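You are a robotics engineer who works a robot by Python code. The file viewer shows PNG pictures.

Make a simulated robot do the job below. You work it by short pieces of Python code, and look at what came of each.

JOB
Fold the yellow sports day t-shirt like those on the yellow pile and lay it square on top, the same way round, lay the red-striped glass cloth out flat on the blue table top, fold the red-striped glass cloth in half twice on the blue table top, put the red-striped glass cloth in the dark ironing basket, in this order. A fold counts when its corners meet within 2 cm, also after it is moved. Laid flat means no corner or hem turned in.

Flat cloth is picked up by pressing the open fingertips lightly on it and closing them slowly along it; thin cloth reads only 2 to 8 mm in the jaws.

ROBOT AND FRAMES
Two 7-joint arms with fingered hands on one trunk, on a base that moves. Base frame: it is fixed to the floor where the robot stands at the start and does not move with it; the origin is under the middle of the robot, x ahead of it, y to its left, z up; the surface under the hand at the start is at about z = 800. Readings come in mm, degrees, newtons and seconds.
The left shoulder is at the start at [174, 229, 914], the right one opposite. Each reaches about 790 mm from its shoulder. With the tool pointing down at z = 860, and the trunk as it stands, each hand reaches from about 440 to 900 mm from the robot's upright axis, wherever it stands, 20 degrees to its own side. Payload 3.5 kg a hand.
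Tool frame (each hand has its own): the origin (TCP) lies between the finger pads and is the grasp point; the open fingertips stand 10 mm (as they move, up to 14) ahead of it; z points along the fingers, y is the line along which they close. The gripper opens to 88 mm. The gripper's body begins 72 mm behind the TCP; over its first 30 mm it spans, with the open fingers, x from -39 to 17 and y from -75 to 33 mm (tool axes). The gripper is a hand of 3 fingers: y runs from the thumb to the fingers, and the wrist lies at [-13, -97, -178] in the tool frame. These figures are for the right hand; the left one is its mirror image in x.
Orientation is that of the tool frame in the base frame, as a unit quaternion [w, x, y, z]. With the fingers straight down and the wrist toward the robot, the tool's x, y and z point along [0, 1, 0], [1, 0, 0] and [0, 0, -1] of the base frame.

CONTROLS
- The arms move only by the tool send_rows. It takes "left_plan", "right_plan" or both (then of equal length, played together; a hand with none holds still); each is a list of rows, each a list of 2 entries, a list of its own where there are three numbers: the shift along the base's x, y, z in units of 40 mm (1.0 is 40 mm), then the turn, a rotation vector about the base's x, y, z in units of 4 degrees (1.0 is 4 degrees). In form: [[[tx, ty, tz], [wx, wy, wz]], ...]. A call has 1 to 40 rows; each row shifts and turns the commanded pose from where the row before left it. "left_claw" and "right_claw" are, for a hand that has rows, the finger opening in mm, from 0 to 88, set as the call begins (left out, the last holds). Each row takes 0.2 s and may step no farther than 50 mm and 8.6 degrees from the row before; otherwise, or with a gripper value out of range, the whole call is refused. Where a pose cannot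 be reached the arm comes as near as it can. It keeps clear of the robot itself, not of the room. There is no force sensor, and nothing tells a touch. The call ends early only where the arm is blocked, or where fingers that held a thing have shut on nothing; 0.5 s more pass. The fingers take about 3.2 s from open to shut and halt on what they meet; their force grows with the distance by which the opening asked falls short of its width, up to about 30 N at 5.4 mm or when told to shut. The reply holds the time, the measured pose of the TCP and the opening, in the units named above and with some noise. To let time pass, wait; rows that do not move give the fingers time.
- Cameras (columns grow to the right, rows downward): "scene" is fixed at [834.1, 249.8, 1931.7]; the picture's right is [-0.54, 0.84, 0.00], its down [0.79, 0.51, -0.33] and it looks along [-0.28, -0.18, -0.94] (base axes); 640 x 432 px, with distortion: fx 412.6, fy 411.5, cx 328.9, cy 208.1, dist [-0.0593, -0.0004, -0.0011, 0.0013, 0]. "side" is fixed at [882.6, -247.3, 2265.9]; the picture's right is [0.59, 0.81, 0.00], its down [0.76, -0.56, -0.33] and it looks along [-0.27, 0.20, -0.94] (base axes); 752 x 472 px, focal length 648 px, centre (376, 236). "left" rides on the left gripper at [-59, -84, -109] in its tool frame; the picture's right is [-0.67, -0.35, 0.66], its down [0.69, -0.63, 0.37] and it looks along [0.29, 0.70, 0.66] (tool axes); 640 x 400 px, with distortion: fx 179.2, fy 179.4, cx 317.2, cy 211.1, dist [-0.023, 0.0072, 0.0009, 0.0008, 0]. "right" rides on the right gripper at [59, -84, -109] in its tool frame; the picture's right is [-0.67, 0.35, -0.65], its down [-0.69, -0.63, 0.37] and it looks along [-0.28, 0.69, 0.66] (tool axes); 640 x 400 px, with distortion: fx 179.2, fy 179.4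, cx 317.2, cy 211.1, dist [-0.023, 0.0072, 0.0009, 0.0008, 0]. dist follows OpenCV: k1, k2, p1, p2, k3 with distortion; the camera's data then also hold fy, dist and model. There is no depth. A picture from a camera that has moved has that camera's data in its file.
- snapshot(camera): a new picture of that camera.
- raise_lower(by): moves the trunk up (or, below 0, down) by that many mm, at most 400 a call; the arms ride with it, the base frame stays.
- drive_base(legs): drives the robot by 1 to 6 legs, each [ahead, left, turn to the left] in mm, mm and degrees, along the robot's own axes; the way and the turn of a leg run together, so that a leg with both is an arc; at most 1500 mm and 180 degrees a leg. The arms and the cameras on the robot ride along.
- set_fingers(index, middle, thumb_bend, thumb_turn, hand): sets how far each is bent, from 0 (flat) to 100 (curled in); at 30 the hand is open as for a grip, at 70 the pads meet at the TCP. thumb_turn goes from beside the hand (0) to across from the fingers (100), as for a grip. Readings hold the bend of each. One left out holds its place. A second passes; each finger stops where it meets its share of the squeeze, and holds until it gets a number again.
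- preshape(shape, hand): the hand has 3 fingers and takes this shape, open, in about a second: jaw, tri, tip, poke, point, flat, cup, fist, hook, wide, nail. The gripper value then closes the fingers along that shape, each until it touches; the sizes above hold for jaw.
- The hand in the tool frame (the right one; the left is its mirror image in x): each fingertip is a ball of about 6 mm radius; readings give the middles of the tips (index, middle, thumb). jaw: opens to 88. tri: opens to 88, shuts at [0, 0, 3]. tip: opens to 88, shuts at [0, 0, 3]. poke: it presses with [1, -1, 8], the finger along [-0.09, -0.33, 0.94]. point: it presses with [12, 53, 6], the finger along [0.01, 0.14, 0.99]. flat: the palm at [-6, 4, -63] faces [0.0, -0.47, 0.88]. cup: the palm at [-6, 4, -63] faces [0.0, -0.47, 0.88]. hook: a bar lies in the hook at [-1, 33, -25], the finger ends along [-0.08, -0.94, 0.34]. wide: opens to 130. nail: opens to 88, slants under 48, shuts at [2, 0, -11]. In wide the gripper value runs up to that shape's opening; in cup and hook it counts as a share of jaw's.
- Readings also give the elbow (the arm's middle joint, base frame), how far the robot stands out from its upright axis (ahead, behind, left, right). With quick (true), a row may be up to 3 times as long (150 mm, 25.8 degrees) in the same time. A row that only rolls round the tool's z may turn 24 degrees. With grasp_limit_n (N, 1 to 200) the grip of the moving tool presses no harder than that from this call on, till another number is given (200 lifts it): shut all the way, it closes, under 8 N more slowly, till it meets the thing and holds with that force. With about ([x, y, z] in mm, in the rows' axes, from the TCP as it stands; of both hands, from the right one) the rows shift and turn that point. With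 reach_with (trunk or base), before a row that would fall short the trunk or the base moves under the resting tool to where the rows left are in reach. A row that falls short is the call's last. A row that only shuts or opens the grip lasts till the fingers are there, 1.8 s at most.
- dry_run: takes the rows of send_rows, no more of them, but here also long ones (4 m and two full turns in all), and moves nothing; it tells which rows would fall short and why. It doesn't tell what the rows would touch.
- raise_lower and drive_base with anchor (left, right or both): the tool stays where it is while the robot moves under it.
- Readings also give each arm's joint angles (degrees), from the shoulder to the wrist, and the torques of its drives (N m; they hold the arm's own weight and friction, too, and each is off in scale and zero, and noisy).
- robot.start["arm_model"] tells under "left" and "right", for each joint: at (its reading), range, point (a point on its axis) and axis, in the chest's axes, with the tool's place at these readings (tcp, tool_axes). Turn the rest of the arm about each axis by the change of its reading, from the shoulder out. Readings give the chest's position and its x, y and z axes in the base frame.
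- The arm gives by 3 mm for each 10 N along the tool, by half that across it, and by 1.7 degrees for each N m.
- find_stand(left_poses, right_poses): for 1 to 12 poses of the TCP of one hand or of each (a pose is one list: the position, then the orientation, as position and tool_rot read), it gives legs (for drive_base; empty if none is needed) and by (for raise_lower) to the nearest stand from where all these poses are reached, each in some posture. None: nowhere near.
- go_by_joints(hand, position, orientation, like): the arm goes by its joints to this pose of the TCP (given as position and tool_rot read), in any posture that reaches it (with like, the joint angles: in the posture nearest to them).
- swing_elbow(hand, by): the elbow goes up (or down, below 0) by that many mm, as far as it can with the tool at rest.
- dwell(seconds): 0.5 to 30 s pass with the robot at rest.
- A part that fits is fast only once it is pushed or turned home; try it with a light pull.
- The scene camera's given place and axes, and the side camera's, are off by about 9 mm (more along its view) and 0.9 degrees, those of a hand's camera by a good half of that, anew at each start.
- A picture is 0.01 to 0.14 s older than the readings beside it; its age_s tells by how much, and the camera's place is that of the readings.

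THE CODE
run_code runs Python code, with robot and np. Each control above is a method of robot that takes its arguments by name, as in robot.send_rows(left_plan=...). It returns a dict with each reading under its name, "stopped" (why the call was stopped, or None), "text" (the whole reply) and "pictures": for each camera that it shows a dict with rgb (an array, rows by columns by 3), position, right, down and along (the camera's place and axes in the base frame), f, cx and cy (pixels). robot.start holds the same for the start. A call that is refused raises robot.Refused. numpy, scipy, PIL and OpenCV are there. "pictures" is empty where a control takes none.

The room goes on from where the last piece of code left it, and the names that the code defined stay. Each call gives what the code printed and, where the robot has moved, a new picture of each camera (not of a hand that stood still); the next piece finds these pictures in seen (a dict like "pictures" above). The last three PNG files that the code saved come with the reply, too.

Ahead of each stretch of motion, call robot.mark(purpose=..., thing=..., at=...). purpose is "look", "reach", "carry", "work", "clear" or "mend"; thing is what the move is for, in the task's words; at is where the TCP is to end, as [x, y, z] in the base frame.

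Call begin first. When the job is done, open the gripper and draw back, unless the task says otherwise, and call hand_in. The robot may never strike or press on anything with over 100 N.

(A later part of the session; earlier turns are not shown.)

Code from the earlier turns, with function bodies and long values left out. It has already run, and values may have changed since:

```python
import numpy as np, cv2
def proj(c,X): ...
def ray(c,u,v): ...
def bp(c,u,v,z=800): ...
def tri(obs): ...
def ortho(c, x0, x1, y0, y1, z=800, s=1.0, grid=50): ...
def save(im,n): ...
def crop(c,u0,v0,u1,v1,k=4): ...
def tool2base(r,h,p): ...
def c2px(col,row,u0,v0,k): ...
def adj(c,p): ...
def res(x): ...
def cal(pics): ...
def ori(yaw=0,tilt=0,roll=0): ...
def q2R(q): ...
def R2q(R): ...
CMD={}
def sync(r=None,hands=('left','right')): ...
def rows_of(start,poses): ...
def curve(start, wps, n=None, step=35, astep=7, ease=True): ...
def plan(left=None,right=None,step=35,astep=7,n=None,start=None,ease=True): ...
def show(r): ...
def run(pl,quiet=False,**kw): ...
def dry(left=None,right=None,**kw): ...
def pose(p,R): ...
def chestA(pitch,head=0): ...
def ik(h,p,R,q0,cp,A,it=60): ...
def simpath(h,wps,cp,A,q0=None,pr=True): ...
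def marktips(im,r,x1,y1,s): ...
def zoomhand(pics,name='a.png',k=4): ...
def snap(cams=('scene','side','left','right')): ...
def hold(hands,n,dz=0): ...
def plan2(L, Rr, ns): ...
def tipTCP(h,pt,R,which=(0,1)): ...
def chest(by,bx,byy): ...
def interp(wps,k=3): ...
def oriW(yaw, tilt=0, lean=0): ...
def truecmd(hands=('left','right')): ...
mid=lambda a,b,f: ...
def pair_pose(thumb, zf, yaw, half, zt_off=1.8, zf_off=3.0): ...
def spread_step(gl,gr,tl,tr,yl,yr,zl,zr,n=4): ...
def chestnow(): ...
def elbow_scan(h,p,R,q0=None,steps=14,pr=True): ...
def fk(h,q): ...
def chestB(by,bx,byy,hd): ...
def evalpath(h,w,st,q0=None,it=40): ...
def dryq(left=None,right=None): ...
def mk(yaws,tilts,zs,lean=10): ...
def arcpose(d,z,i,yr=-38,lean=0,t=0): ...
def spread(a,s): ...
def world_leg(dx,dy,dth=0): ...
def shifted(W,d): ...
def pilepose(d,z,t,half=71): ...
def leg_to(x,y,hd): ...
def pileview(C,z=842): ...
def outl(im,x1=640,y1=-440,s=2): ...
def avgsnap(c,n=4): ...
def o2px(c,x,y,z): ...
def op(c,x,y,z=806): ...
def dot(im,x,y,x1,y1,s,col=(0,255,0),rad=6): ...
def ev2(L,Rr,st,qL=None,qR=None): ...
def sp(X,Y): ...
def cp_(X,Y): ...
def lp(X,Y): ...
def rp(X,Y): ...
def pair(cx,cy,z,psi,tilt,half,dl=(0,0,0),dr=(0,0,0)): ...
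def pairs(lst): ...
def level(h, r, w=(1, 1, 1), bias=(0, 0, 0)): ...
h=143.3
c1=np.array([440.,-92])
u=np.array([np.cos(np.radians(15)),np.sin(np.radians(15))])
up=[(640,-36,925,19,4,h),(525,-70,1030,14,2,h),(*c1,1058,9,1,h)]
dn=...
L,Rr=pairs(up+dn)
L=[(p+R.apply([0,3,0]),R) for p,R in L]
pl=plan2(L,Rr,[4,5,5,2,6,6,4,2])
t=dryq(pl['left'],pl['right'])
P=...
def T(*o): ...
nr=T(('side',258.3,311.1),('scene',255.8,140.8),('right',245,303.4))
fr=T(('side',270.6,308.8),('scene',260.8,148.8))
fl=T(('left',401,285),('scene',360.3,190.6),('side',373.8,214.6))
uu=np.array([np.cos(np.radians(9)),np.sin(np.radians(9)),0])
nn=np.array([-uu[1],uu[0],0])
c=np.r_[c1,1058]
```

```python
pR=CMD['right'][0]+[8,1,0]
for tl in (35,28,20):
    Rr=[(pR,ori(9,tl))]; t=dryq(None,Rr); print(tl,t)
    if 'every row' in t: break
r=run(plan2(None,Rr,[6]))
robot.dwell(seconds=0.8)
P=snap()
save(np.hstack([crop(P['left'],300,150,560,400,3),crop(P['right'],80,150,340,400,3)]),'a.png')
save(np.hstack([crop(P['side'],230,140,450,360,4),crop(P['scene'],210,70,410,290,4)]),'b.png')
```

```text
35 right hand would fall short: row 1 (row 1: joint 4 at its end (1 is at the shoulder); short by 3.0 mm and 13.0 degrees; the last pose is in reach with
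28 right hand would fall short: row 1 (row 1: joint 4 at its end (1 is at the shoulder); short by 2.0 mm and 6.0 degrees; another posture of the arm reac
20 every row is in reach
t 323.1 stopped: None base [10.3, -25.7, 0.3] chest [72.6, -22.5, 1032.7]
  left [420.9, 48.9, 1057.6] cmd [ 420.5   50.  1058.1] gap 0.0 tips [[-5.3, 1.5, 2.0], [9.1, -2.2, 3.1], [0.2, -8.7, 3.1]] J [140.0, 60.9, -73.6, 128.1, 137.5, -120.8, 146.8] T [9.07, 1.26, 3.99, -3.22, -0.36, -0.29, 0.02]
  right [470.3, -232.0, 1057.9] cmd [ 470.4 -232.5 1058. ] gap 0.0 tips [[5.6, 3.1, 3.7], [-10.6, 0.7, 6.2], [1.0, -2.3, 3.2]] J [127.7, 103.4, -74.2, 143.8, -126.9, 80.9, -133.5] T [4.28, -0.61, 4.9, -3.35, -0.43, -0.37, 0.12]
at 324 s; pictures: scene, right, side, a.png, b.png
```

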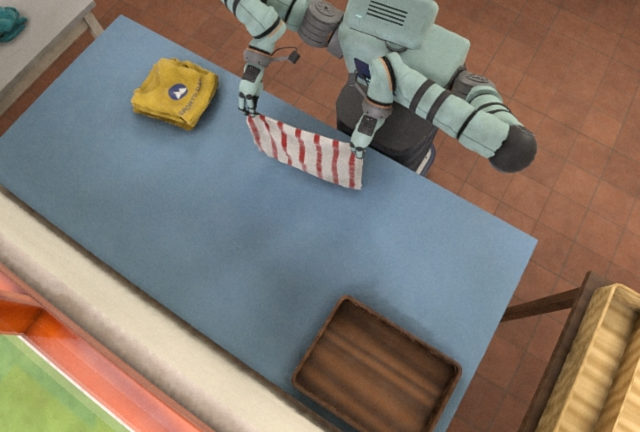

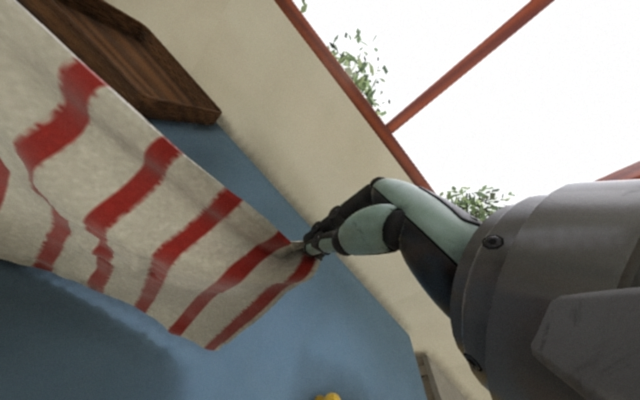

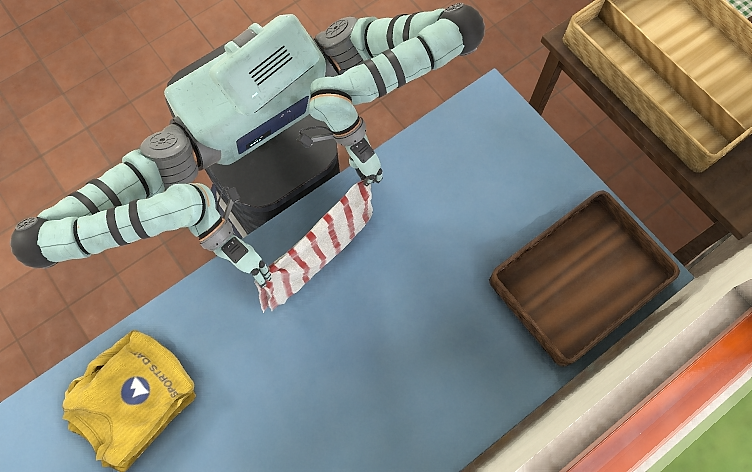

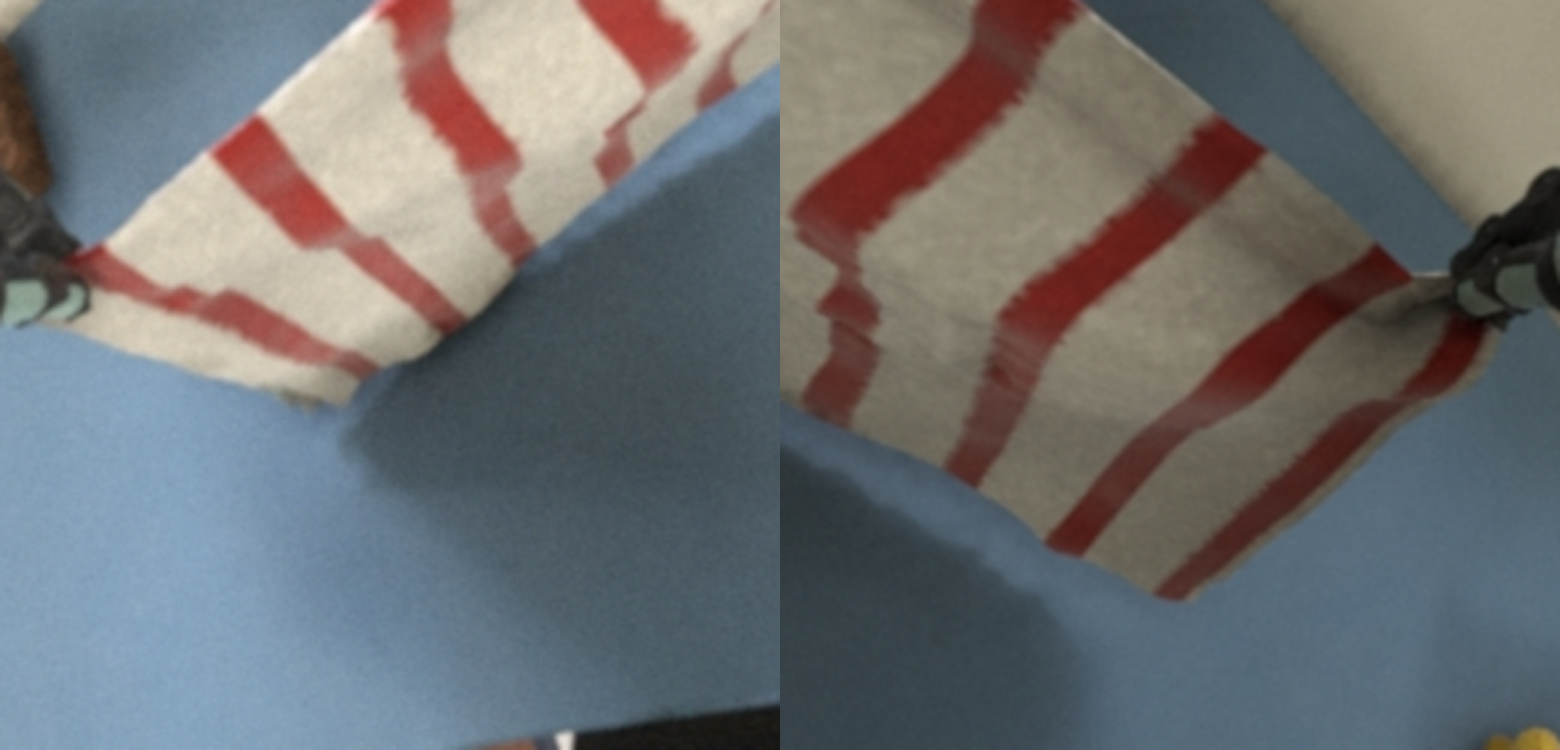

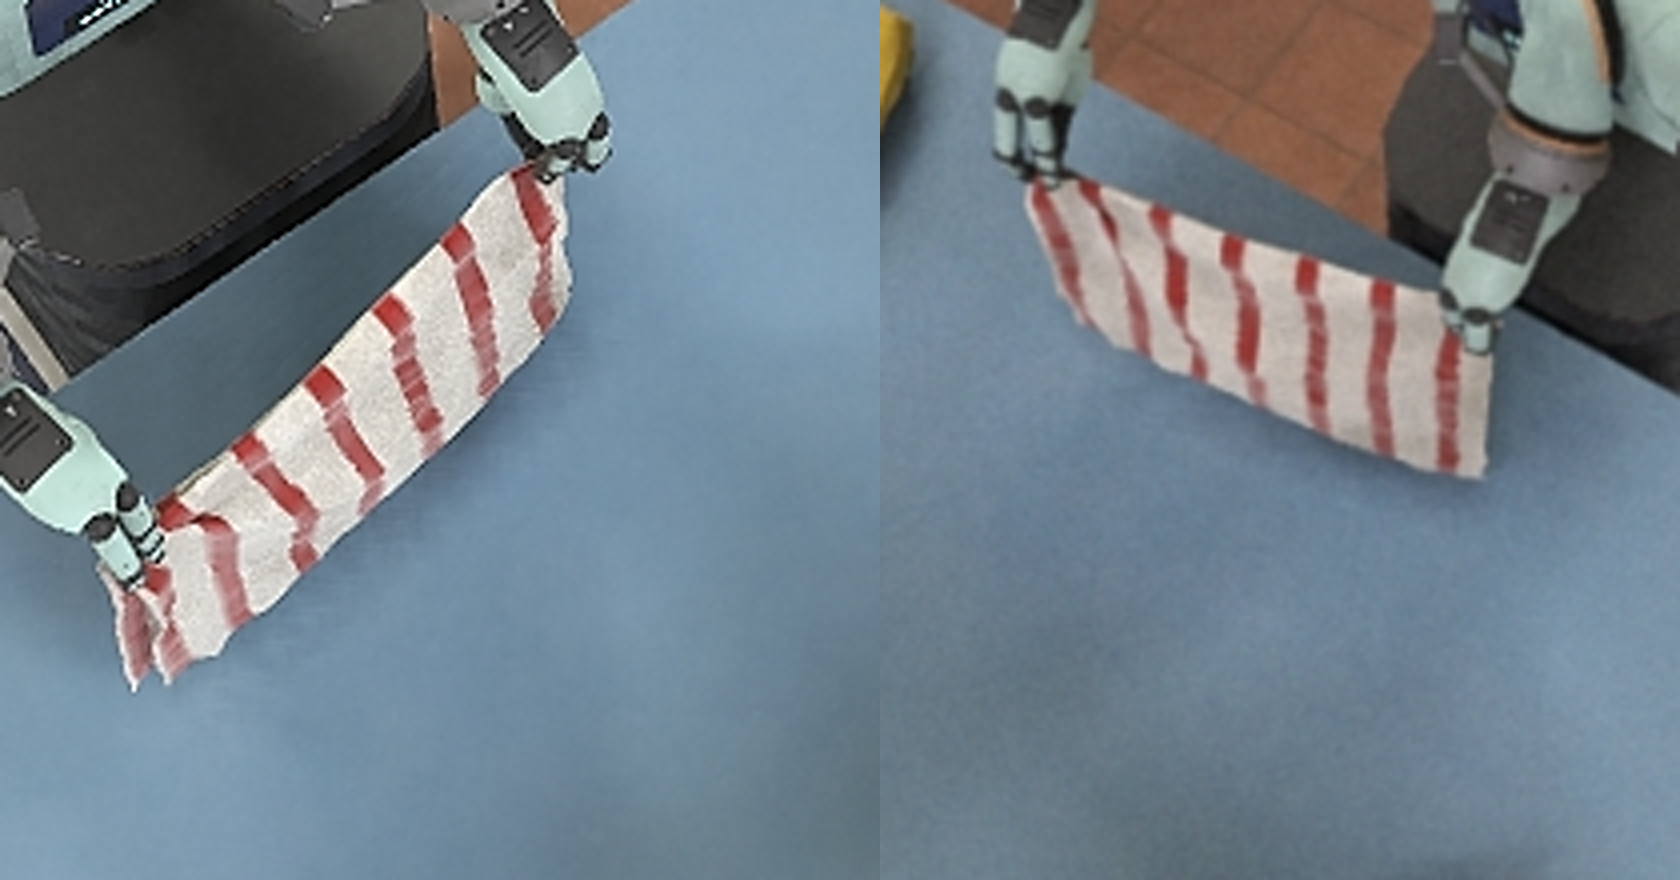

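```python
def pr(s,z,psi_,tl,tr,h_=143.3):
    a,_=pair(*(c1+s*u),z,psi_,tl,h_); _,b=pair(*(c1+s*u),z,psi_,tr,h_)
    return (a[0]+ori(psi_,0).apply([0,3,0]),a[1]),b
X=[pr(28,1037,11,-6,23),pr(75,1022,14,-14,32),pr(122,1010,16,-16,40)]
X2=[pr(220,925,18,-10,38),pr(290,845,20,2,22),pr(305,817,20,5,15)]
L=[x[0] for x in X+X2]; Rr=[x[1] for x in X+X2]
pl=plan2(L,Rr,[2,3,3,6,4,2]); t=dryq(pl['left'],pl['right']); print(t)
if 'every row' in t:
    robot.mark(purpose='work',thing='red-striped glass cloth',at=[float(v) for v in L[-1][0].round()])
    r=run({k:v[:8] for k,v in pl.items()})
    P=snap()
    save(np.hstack([crop(P['left'],320,100,640,400,3),crop(P['right'],0,100,320,400,3)]),'a.png')
    save(np.hstack([crop(P['side'],250,160,470,380,4),crop(P['scene'],200,90,400,310,4)]),'b.png')
```

```text
right hand would fall short: row 8, 9, 10, 11, 12, 13, 14 (row 8: joint 5 at its end (1 is at the shoulder); short by 16.0 mm and 2.0 degrees; another
at 324 s; pictures: scene, side
```

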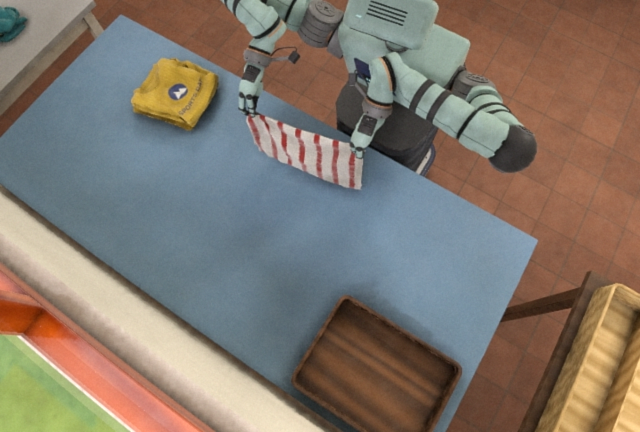

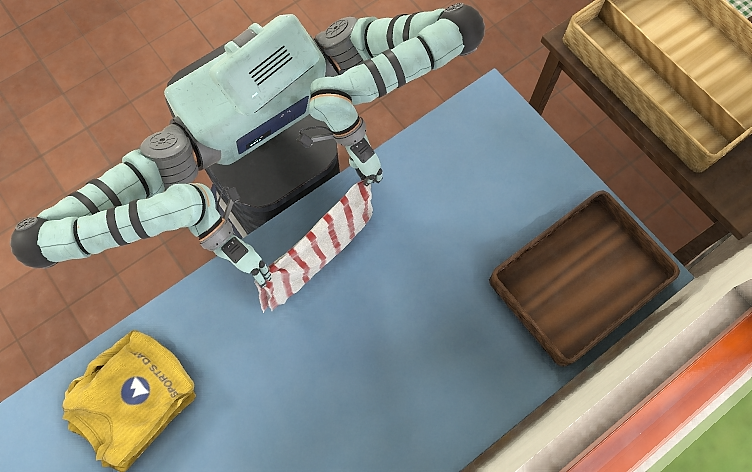

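```python
for a,b,c_,d in ((32,36,28,16),(32,35,25,15),(30,33,24,14),(30,31,22,13),(28,28,20,12)):
    X=[pr(28,1037,11,-6,23),pr(75,1022,14,-14,a),pr(122,1010,16,-16,b)]
    X2=[pr(220,925,18,-10,c_),pr(290,845,20,2,d),pr(305,817,20,5,d-2)]
    L=[x[0] for x in X+X2]; Rr=[x[1] for x in X+X2]
    pl=plan2(L,Rr,[2,3,3,6,4,2]); t=dryq(pl['left'],pl['right']); print(a,b,c_,d,t)
    if 'every row' in t: break
if 'every row' in t:
    robot.mark(purpose='work',thing='red-striped glass cloth',at=[float(v) for v in L[-1][0].round()])
    r=run({k:v[:8] for k,v in pl.items()})
    P=snap()
    save(np.hstack([crop(P['left'],320,100,640,400,3),crop(P['right'],0,100,320,400,3)]),'a.png')
    save(np.hstack([crop(P['side'],250,160,470,380,4),crop(P['scene'],200,90,400,310,4)]),'b.png')
```

```text
32 36 28 16 every row is in reach
t 326.1 stopped: None base [10.3, -25.7, 0.3] chest [74.0, -22.1, 1032.7]
  left [521.2, 77.6, 1009.8] cmd [ 521.2   78.2 1010. ] gap 0.0 tips [[-5.3, 1.5, 2.0], [9.1, -2.2, 3.1], [0.2, -8.7, 3.1]] J [123.2, 59.8, -74.0, 106.0, 134.4, -118.6, 129.0] T [13.2, 3.12, 5.32, -1.74, -0.23, -0.06, 0.05]
  right [597.7, -197.8, 1009.9] cmd [ 597.3 -198.2 1010. ] gap 0.0 tips [[6.5, 1.8, 3.0], [-10.6, 0.7, 6.2], [0.4, -3.3, 3.4]] J [107.3, 89.4, -79.1, 131.7, -163.3, 57.8, -111.8] T [7.14, 2.25, 7.31, -1.13, -0.44, -0.2, 0.12]
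at 327 s; pictures: scene, right, left, side, a.png, b.png
```

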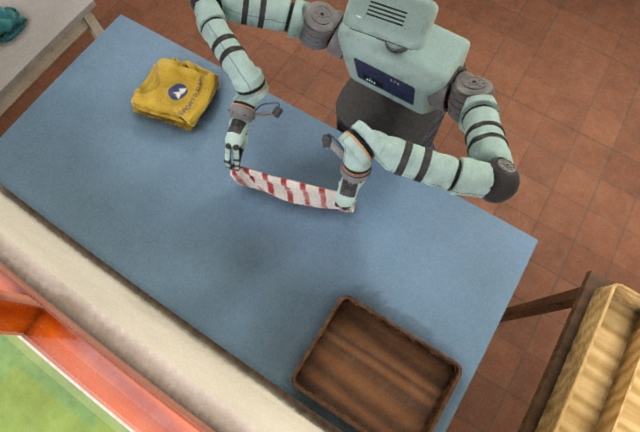

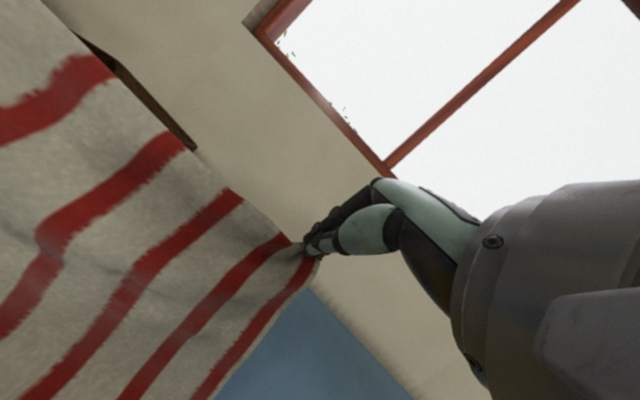

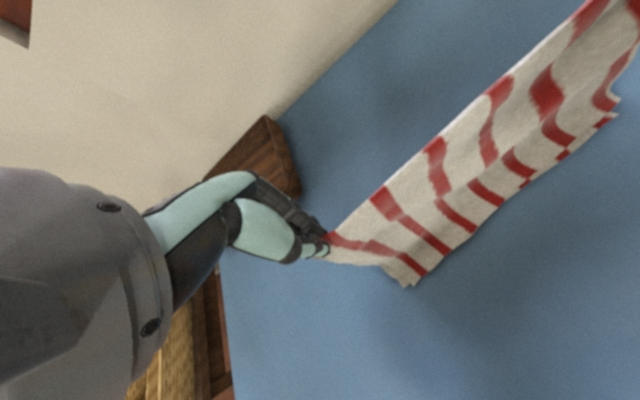

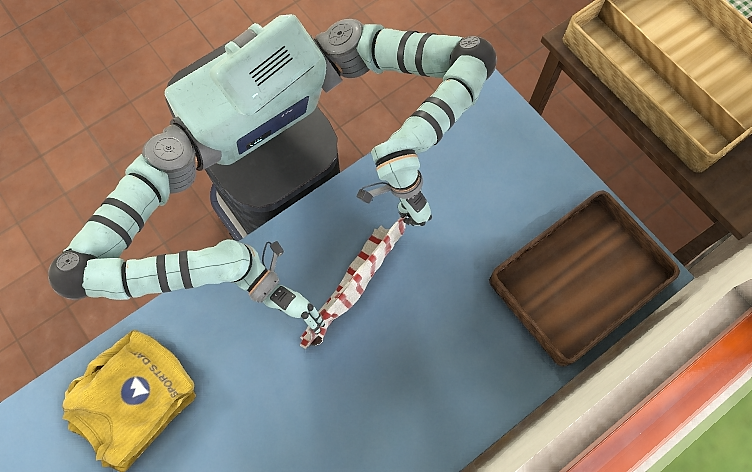

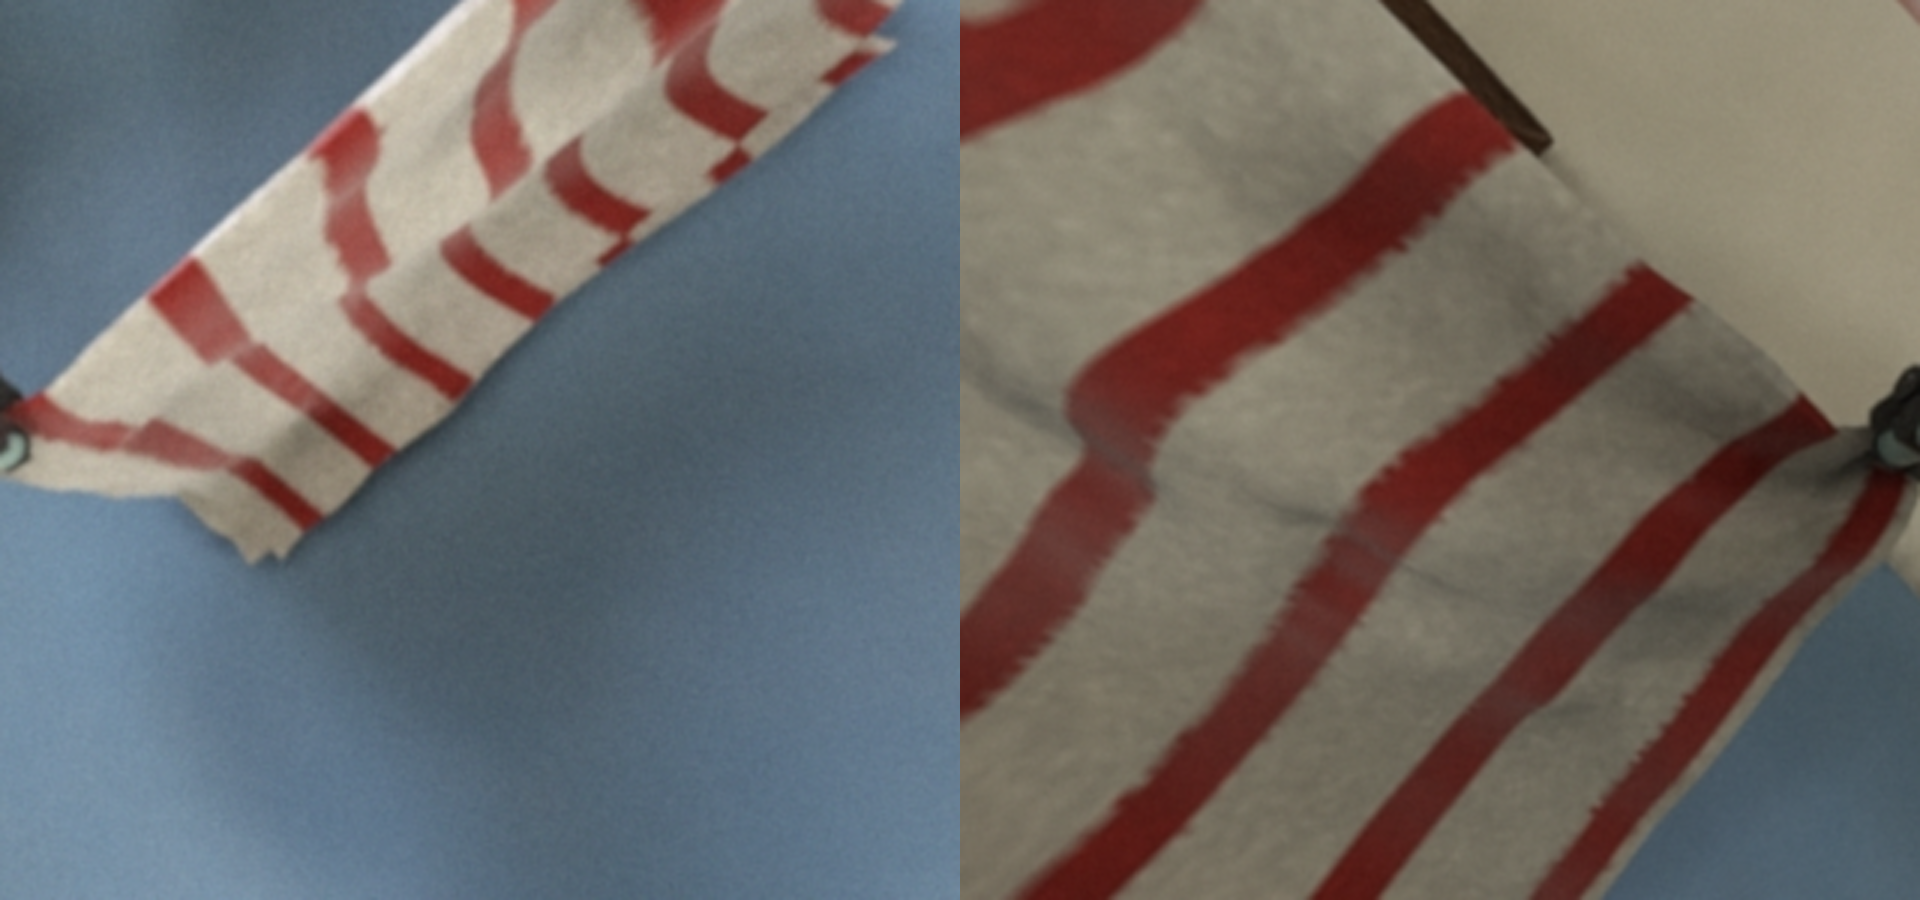

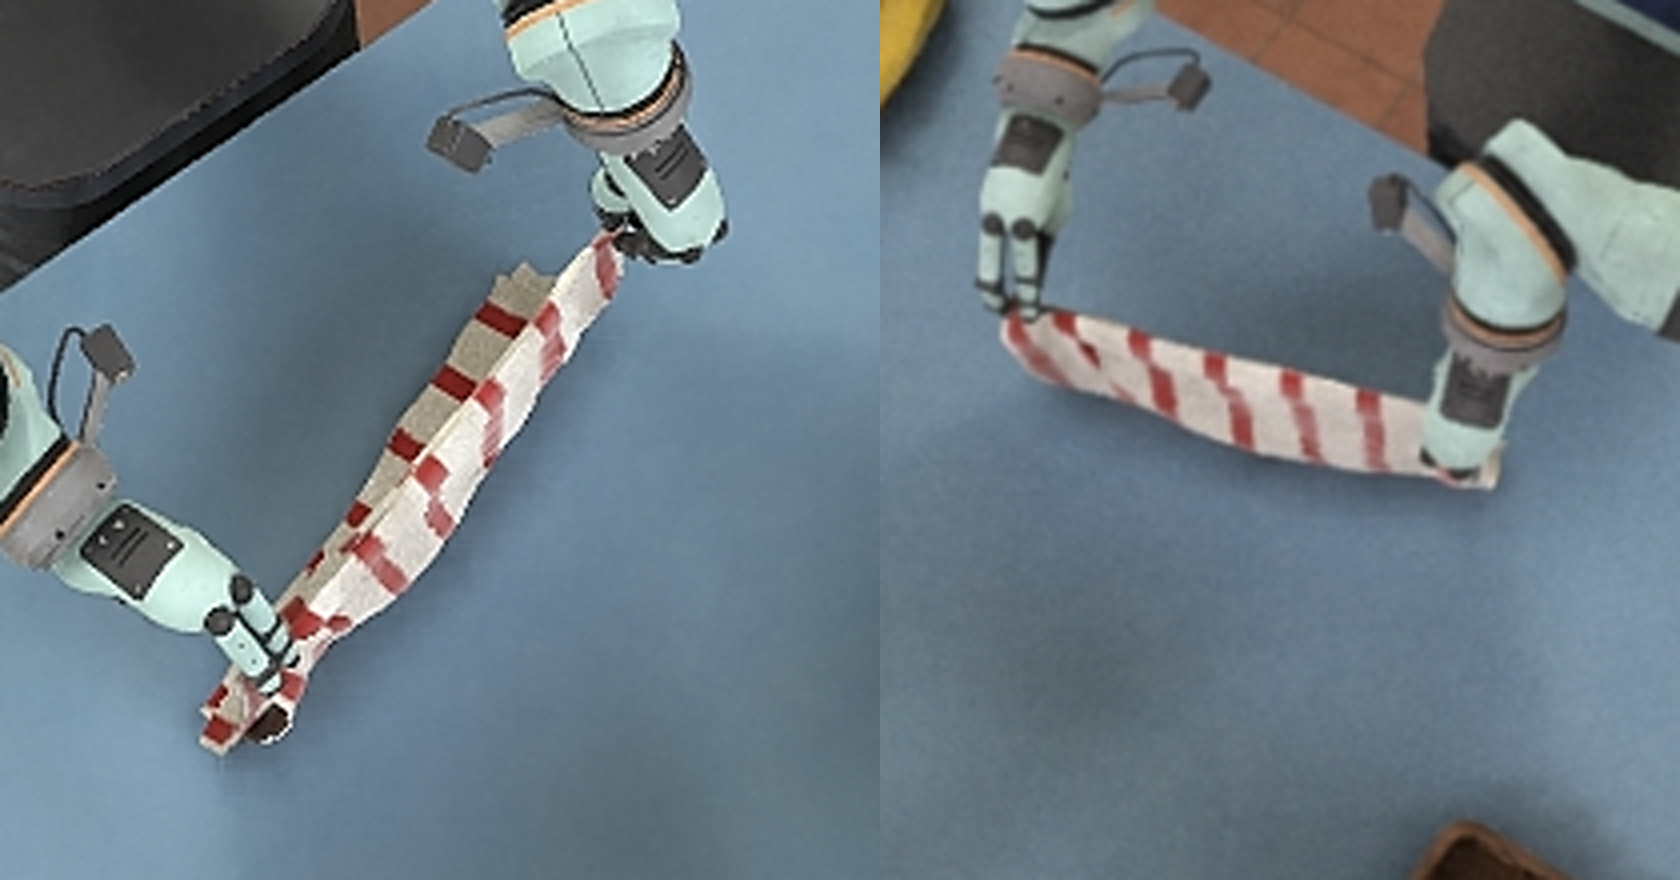

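```python
S={c:avgsnap(c,4) for c in ('left','side')}
save(np.vstack([ortho(S['left'],440,620,-280,110,z=805,s=4,grid=20),ortho(S['side'],440,620,-280,110,z=805,s=4,grid=20)]),'a.png')
```

```text
at 327 s; pictures: a.png
```

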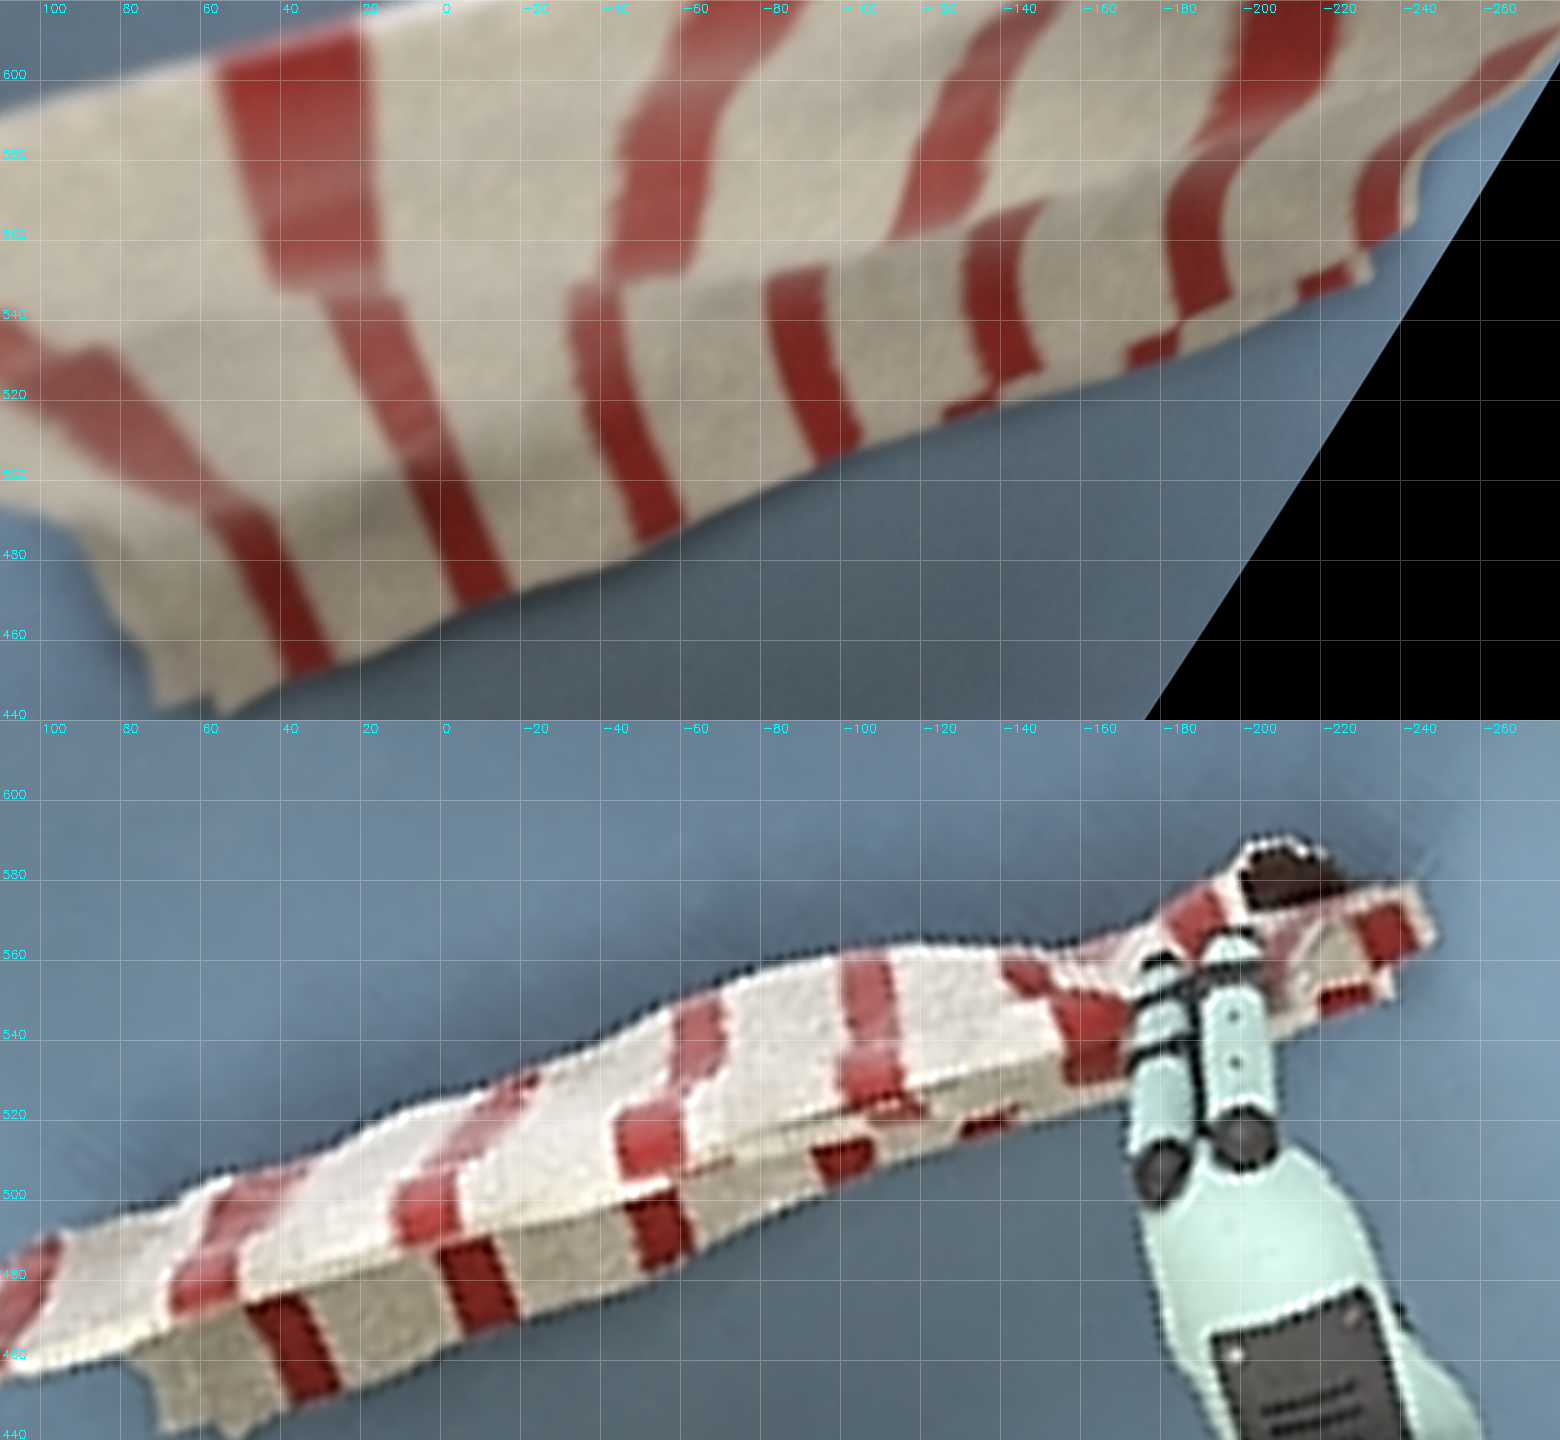

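```python
r=run({k:v[8:] for k,v in pl.items()})
robot.mark(purpose='clear',thing='red-striped glass cloth',at=[700,-175,870])
pR,RR_=CMD['right']
r=run(plan2(None,[(pR+[2,1,0],RR_),(pR+[4,1,6],RR_)],[3,2]),right_claw=32,quiet=True)
Rr=[(pR+[0,0,40],ori(20,10)),((660,-205,862),ori(22,3))]
t=dryq(None,Rr); print(t)
r=run(plan2(None,Rr,[2,4]))
S={c:avgsnap(c,4) for c in ('scene','side','left','right')}
save(np.hstack([ortho(S['side'],420,830,-280,190,z=804,s=2,grid=50),ortho(S['scene'],420,830,-280,190,z=804,s=2,grid=50)]),'b.png')
save(np.hstack([crop(S['left'],300,0,640,400,2),crop(S['right'],0,0,440,400,2)]),'a.png')
```

```text
t 330.4 stopped: None base [10.3, -25.7, 0.3] chest [74.0, -21.7, 1033.6]
  left [688.3, 122.4, 816.7] cmd [688.4 122.6 817. ] gap 0.0 tips [[-4.8, 3.4, 3.4], [9.1, -2.2, 3.1], [0.2, -8.7, 3.1]] J [93.9, 47.8, -74.6, 88.5, 73.7, -95.2, 115.4] T [15.18, 4.92, 5.8, 0.1, -0.34, -0.2, 0.03]
  right [783.7, -147.5, 817.4] cmd [ 783.6 -147.7  817. ] gap 0.0 tips [[5.9, 3.1, 3.6], [-9.8, 1.5, 5.2], [-0.6, -1.9, 2.9]] J [103.2, 46.1, -95.8, 64.1, -115.5, 29.7, -147.2] T [12.33, 3.77, 5.61, -1.2, -0.07, -0.12, -0.07]
every row is in reach
Traceback (most recent call last):
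  File "code141", line 7, in <module>
    r=run(plan2(None,Rr,[2,4]))
  File "code6", line 48, in run
    r=robot.send_rows(**a,**kw); ST['r']=r
Refused: row 6 steps farther than a row can; nothing moved
at 333 s; pictures: scene, right, left, side
```

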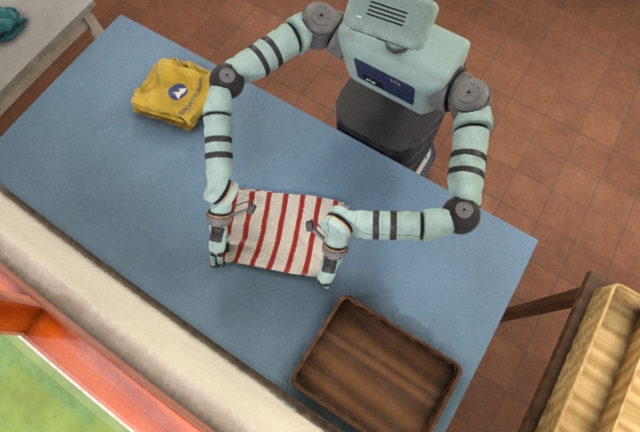

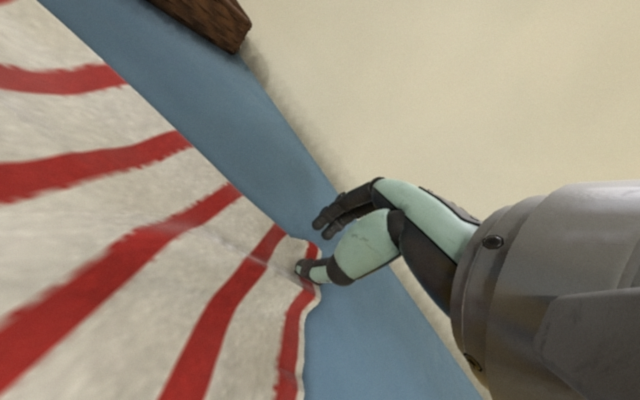

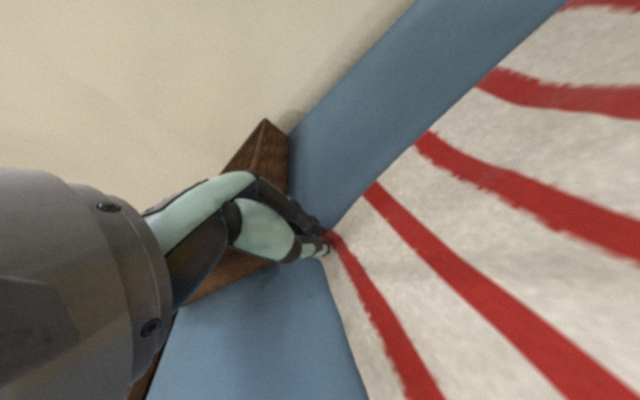

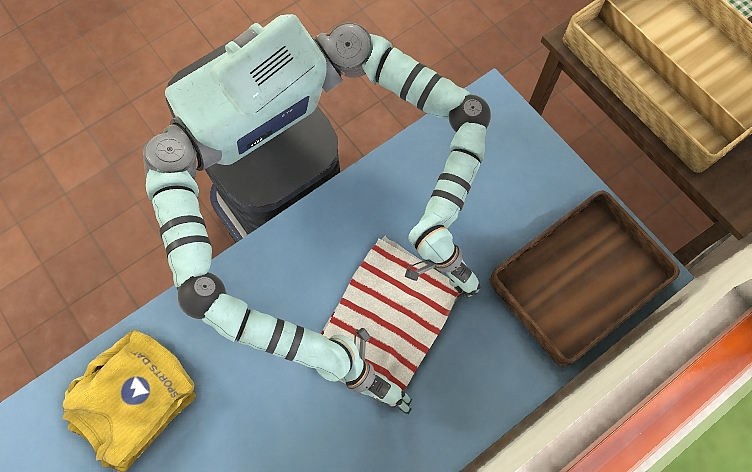

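```python
Rr=[(pR+[-2,0,42],ori(20,11)),((655,-212,858),ori(22,3))]
r=run(plan(right=Rr,step=28))
S={c:avgsnap(c,4) for c in ('scene','side','left','right')}
save(np.hstack([ortho(S['side'],420,830,-280,190,z=804,s=2,grid=50),ortho(S['scene'],420,830,-280,190,z=804,s=2,grid=50)]),'b.png')
save(np.hstack([crop(S['left'],300,0,640,400,2),crop(S['right'],0,0,440,400,2)]),'a.png')
save(ortho(S['right'],540,830,-280,-80,z=805,s=4,grid=20),'c.png')
```

```text
t 335.2 stopped: None base [10.3, -25.7, 0.3] chest [73.8, -22.0, 1033.6]
  left [688.4, 122.2, 816.5] cmd [688.4 122.6 817. ] gap 0.0 tips [[-4.8, 3.4, 3.4], [9.1, -2.2, 3.1], [0.2, -8.7, 3.1]] J [93.9, 47.8, -74.6, 88.4, 73.7, -95.1, 115.3] T [15.61, 4.18, 5.83, 0.26, -0.34, -0.2, 0.07]
  right [654.2, -212.0, 858.4] cmd [ 655. -212.  858.] gap 32.9 tips [[4.5, 21.7, 3.3], [-9.1, 21.9, 3.4], [0.4, -23.3, 2.7]] J [112.1, 71.1, -100.1, 99.9, -116.2, 44.0, -147.6] T [10.5, 2.34, 7.35, -0.88, -0.09, -0.18, -0.01]
at 335 s; pictures: scene, right, side, b.png, a.png, c.png
```

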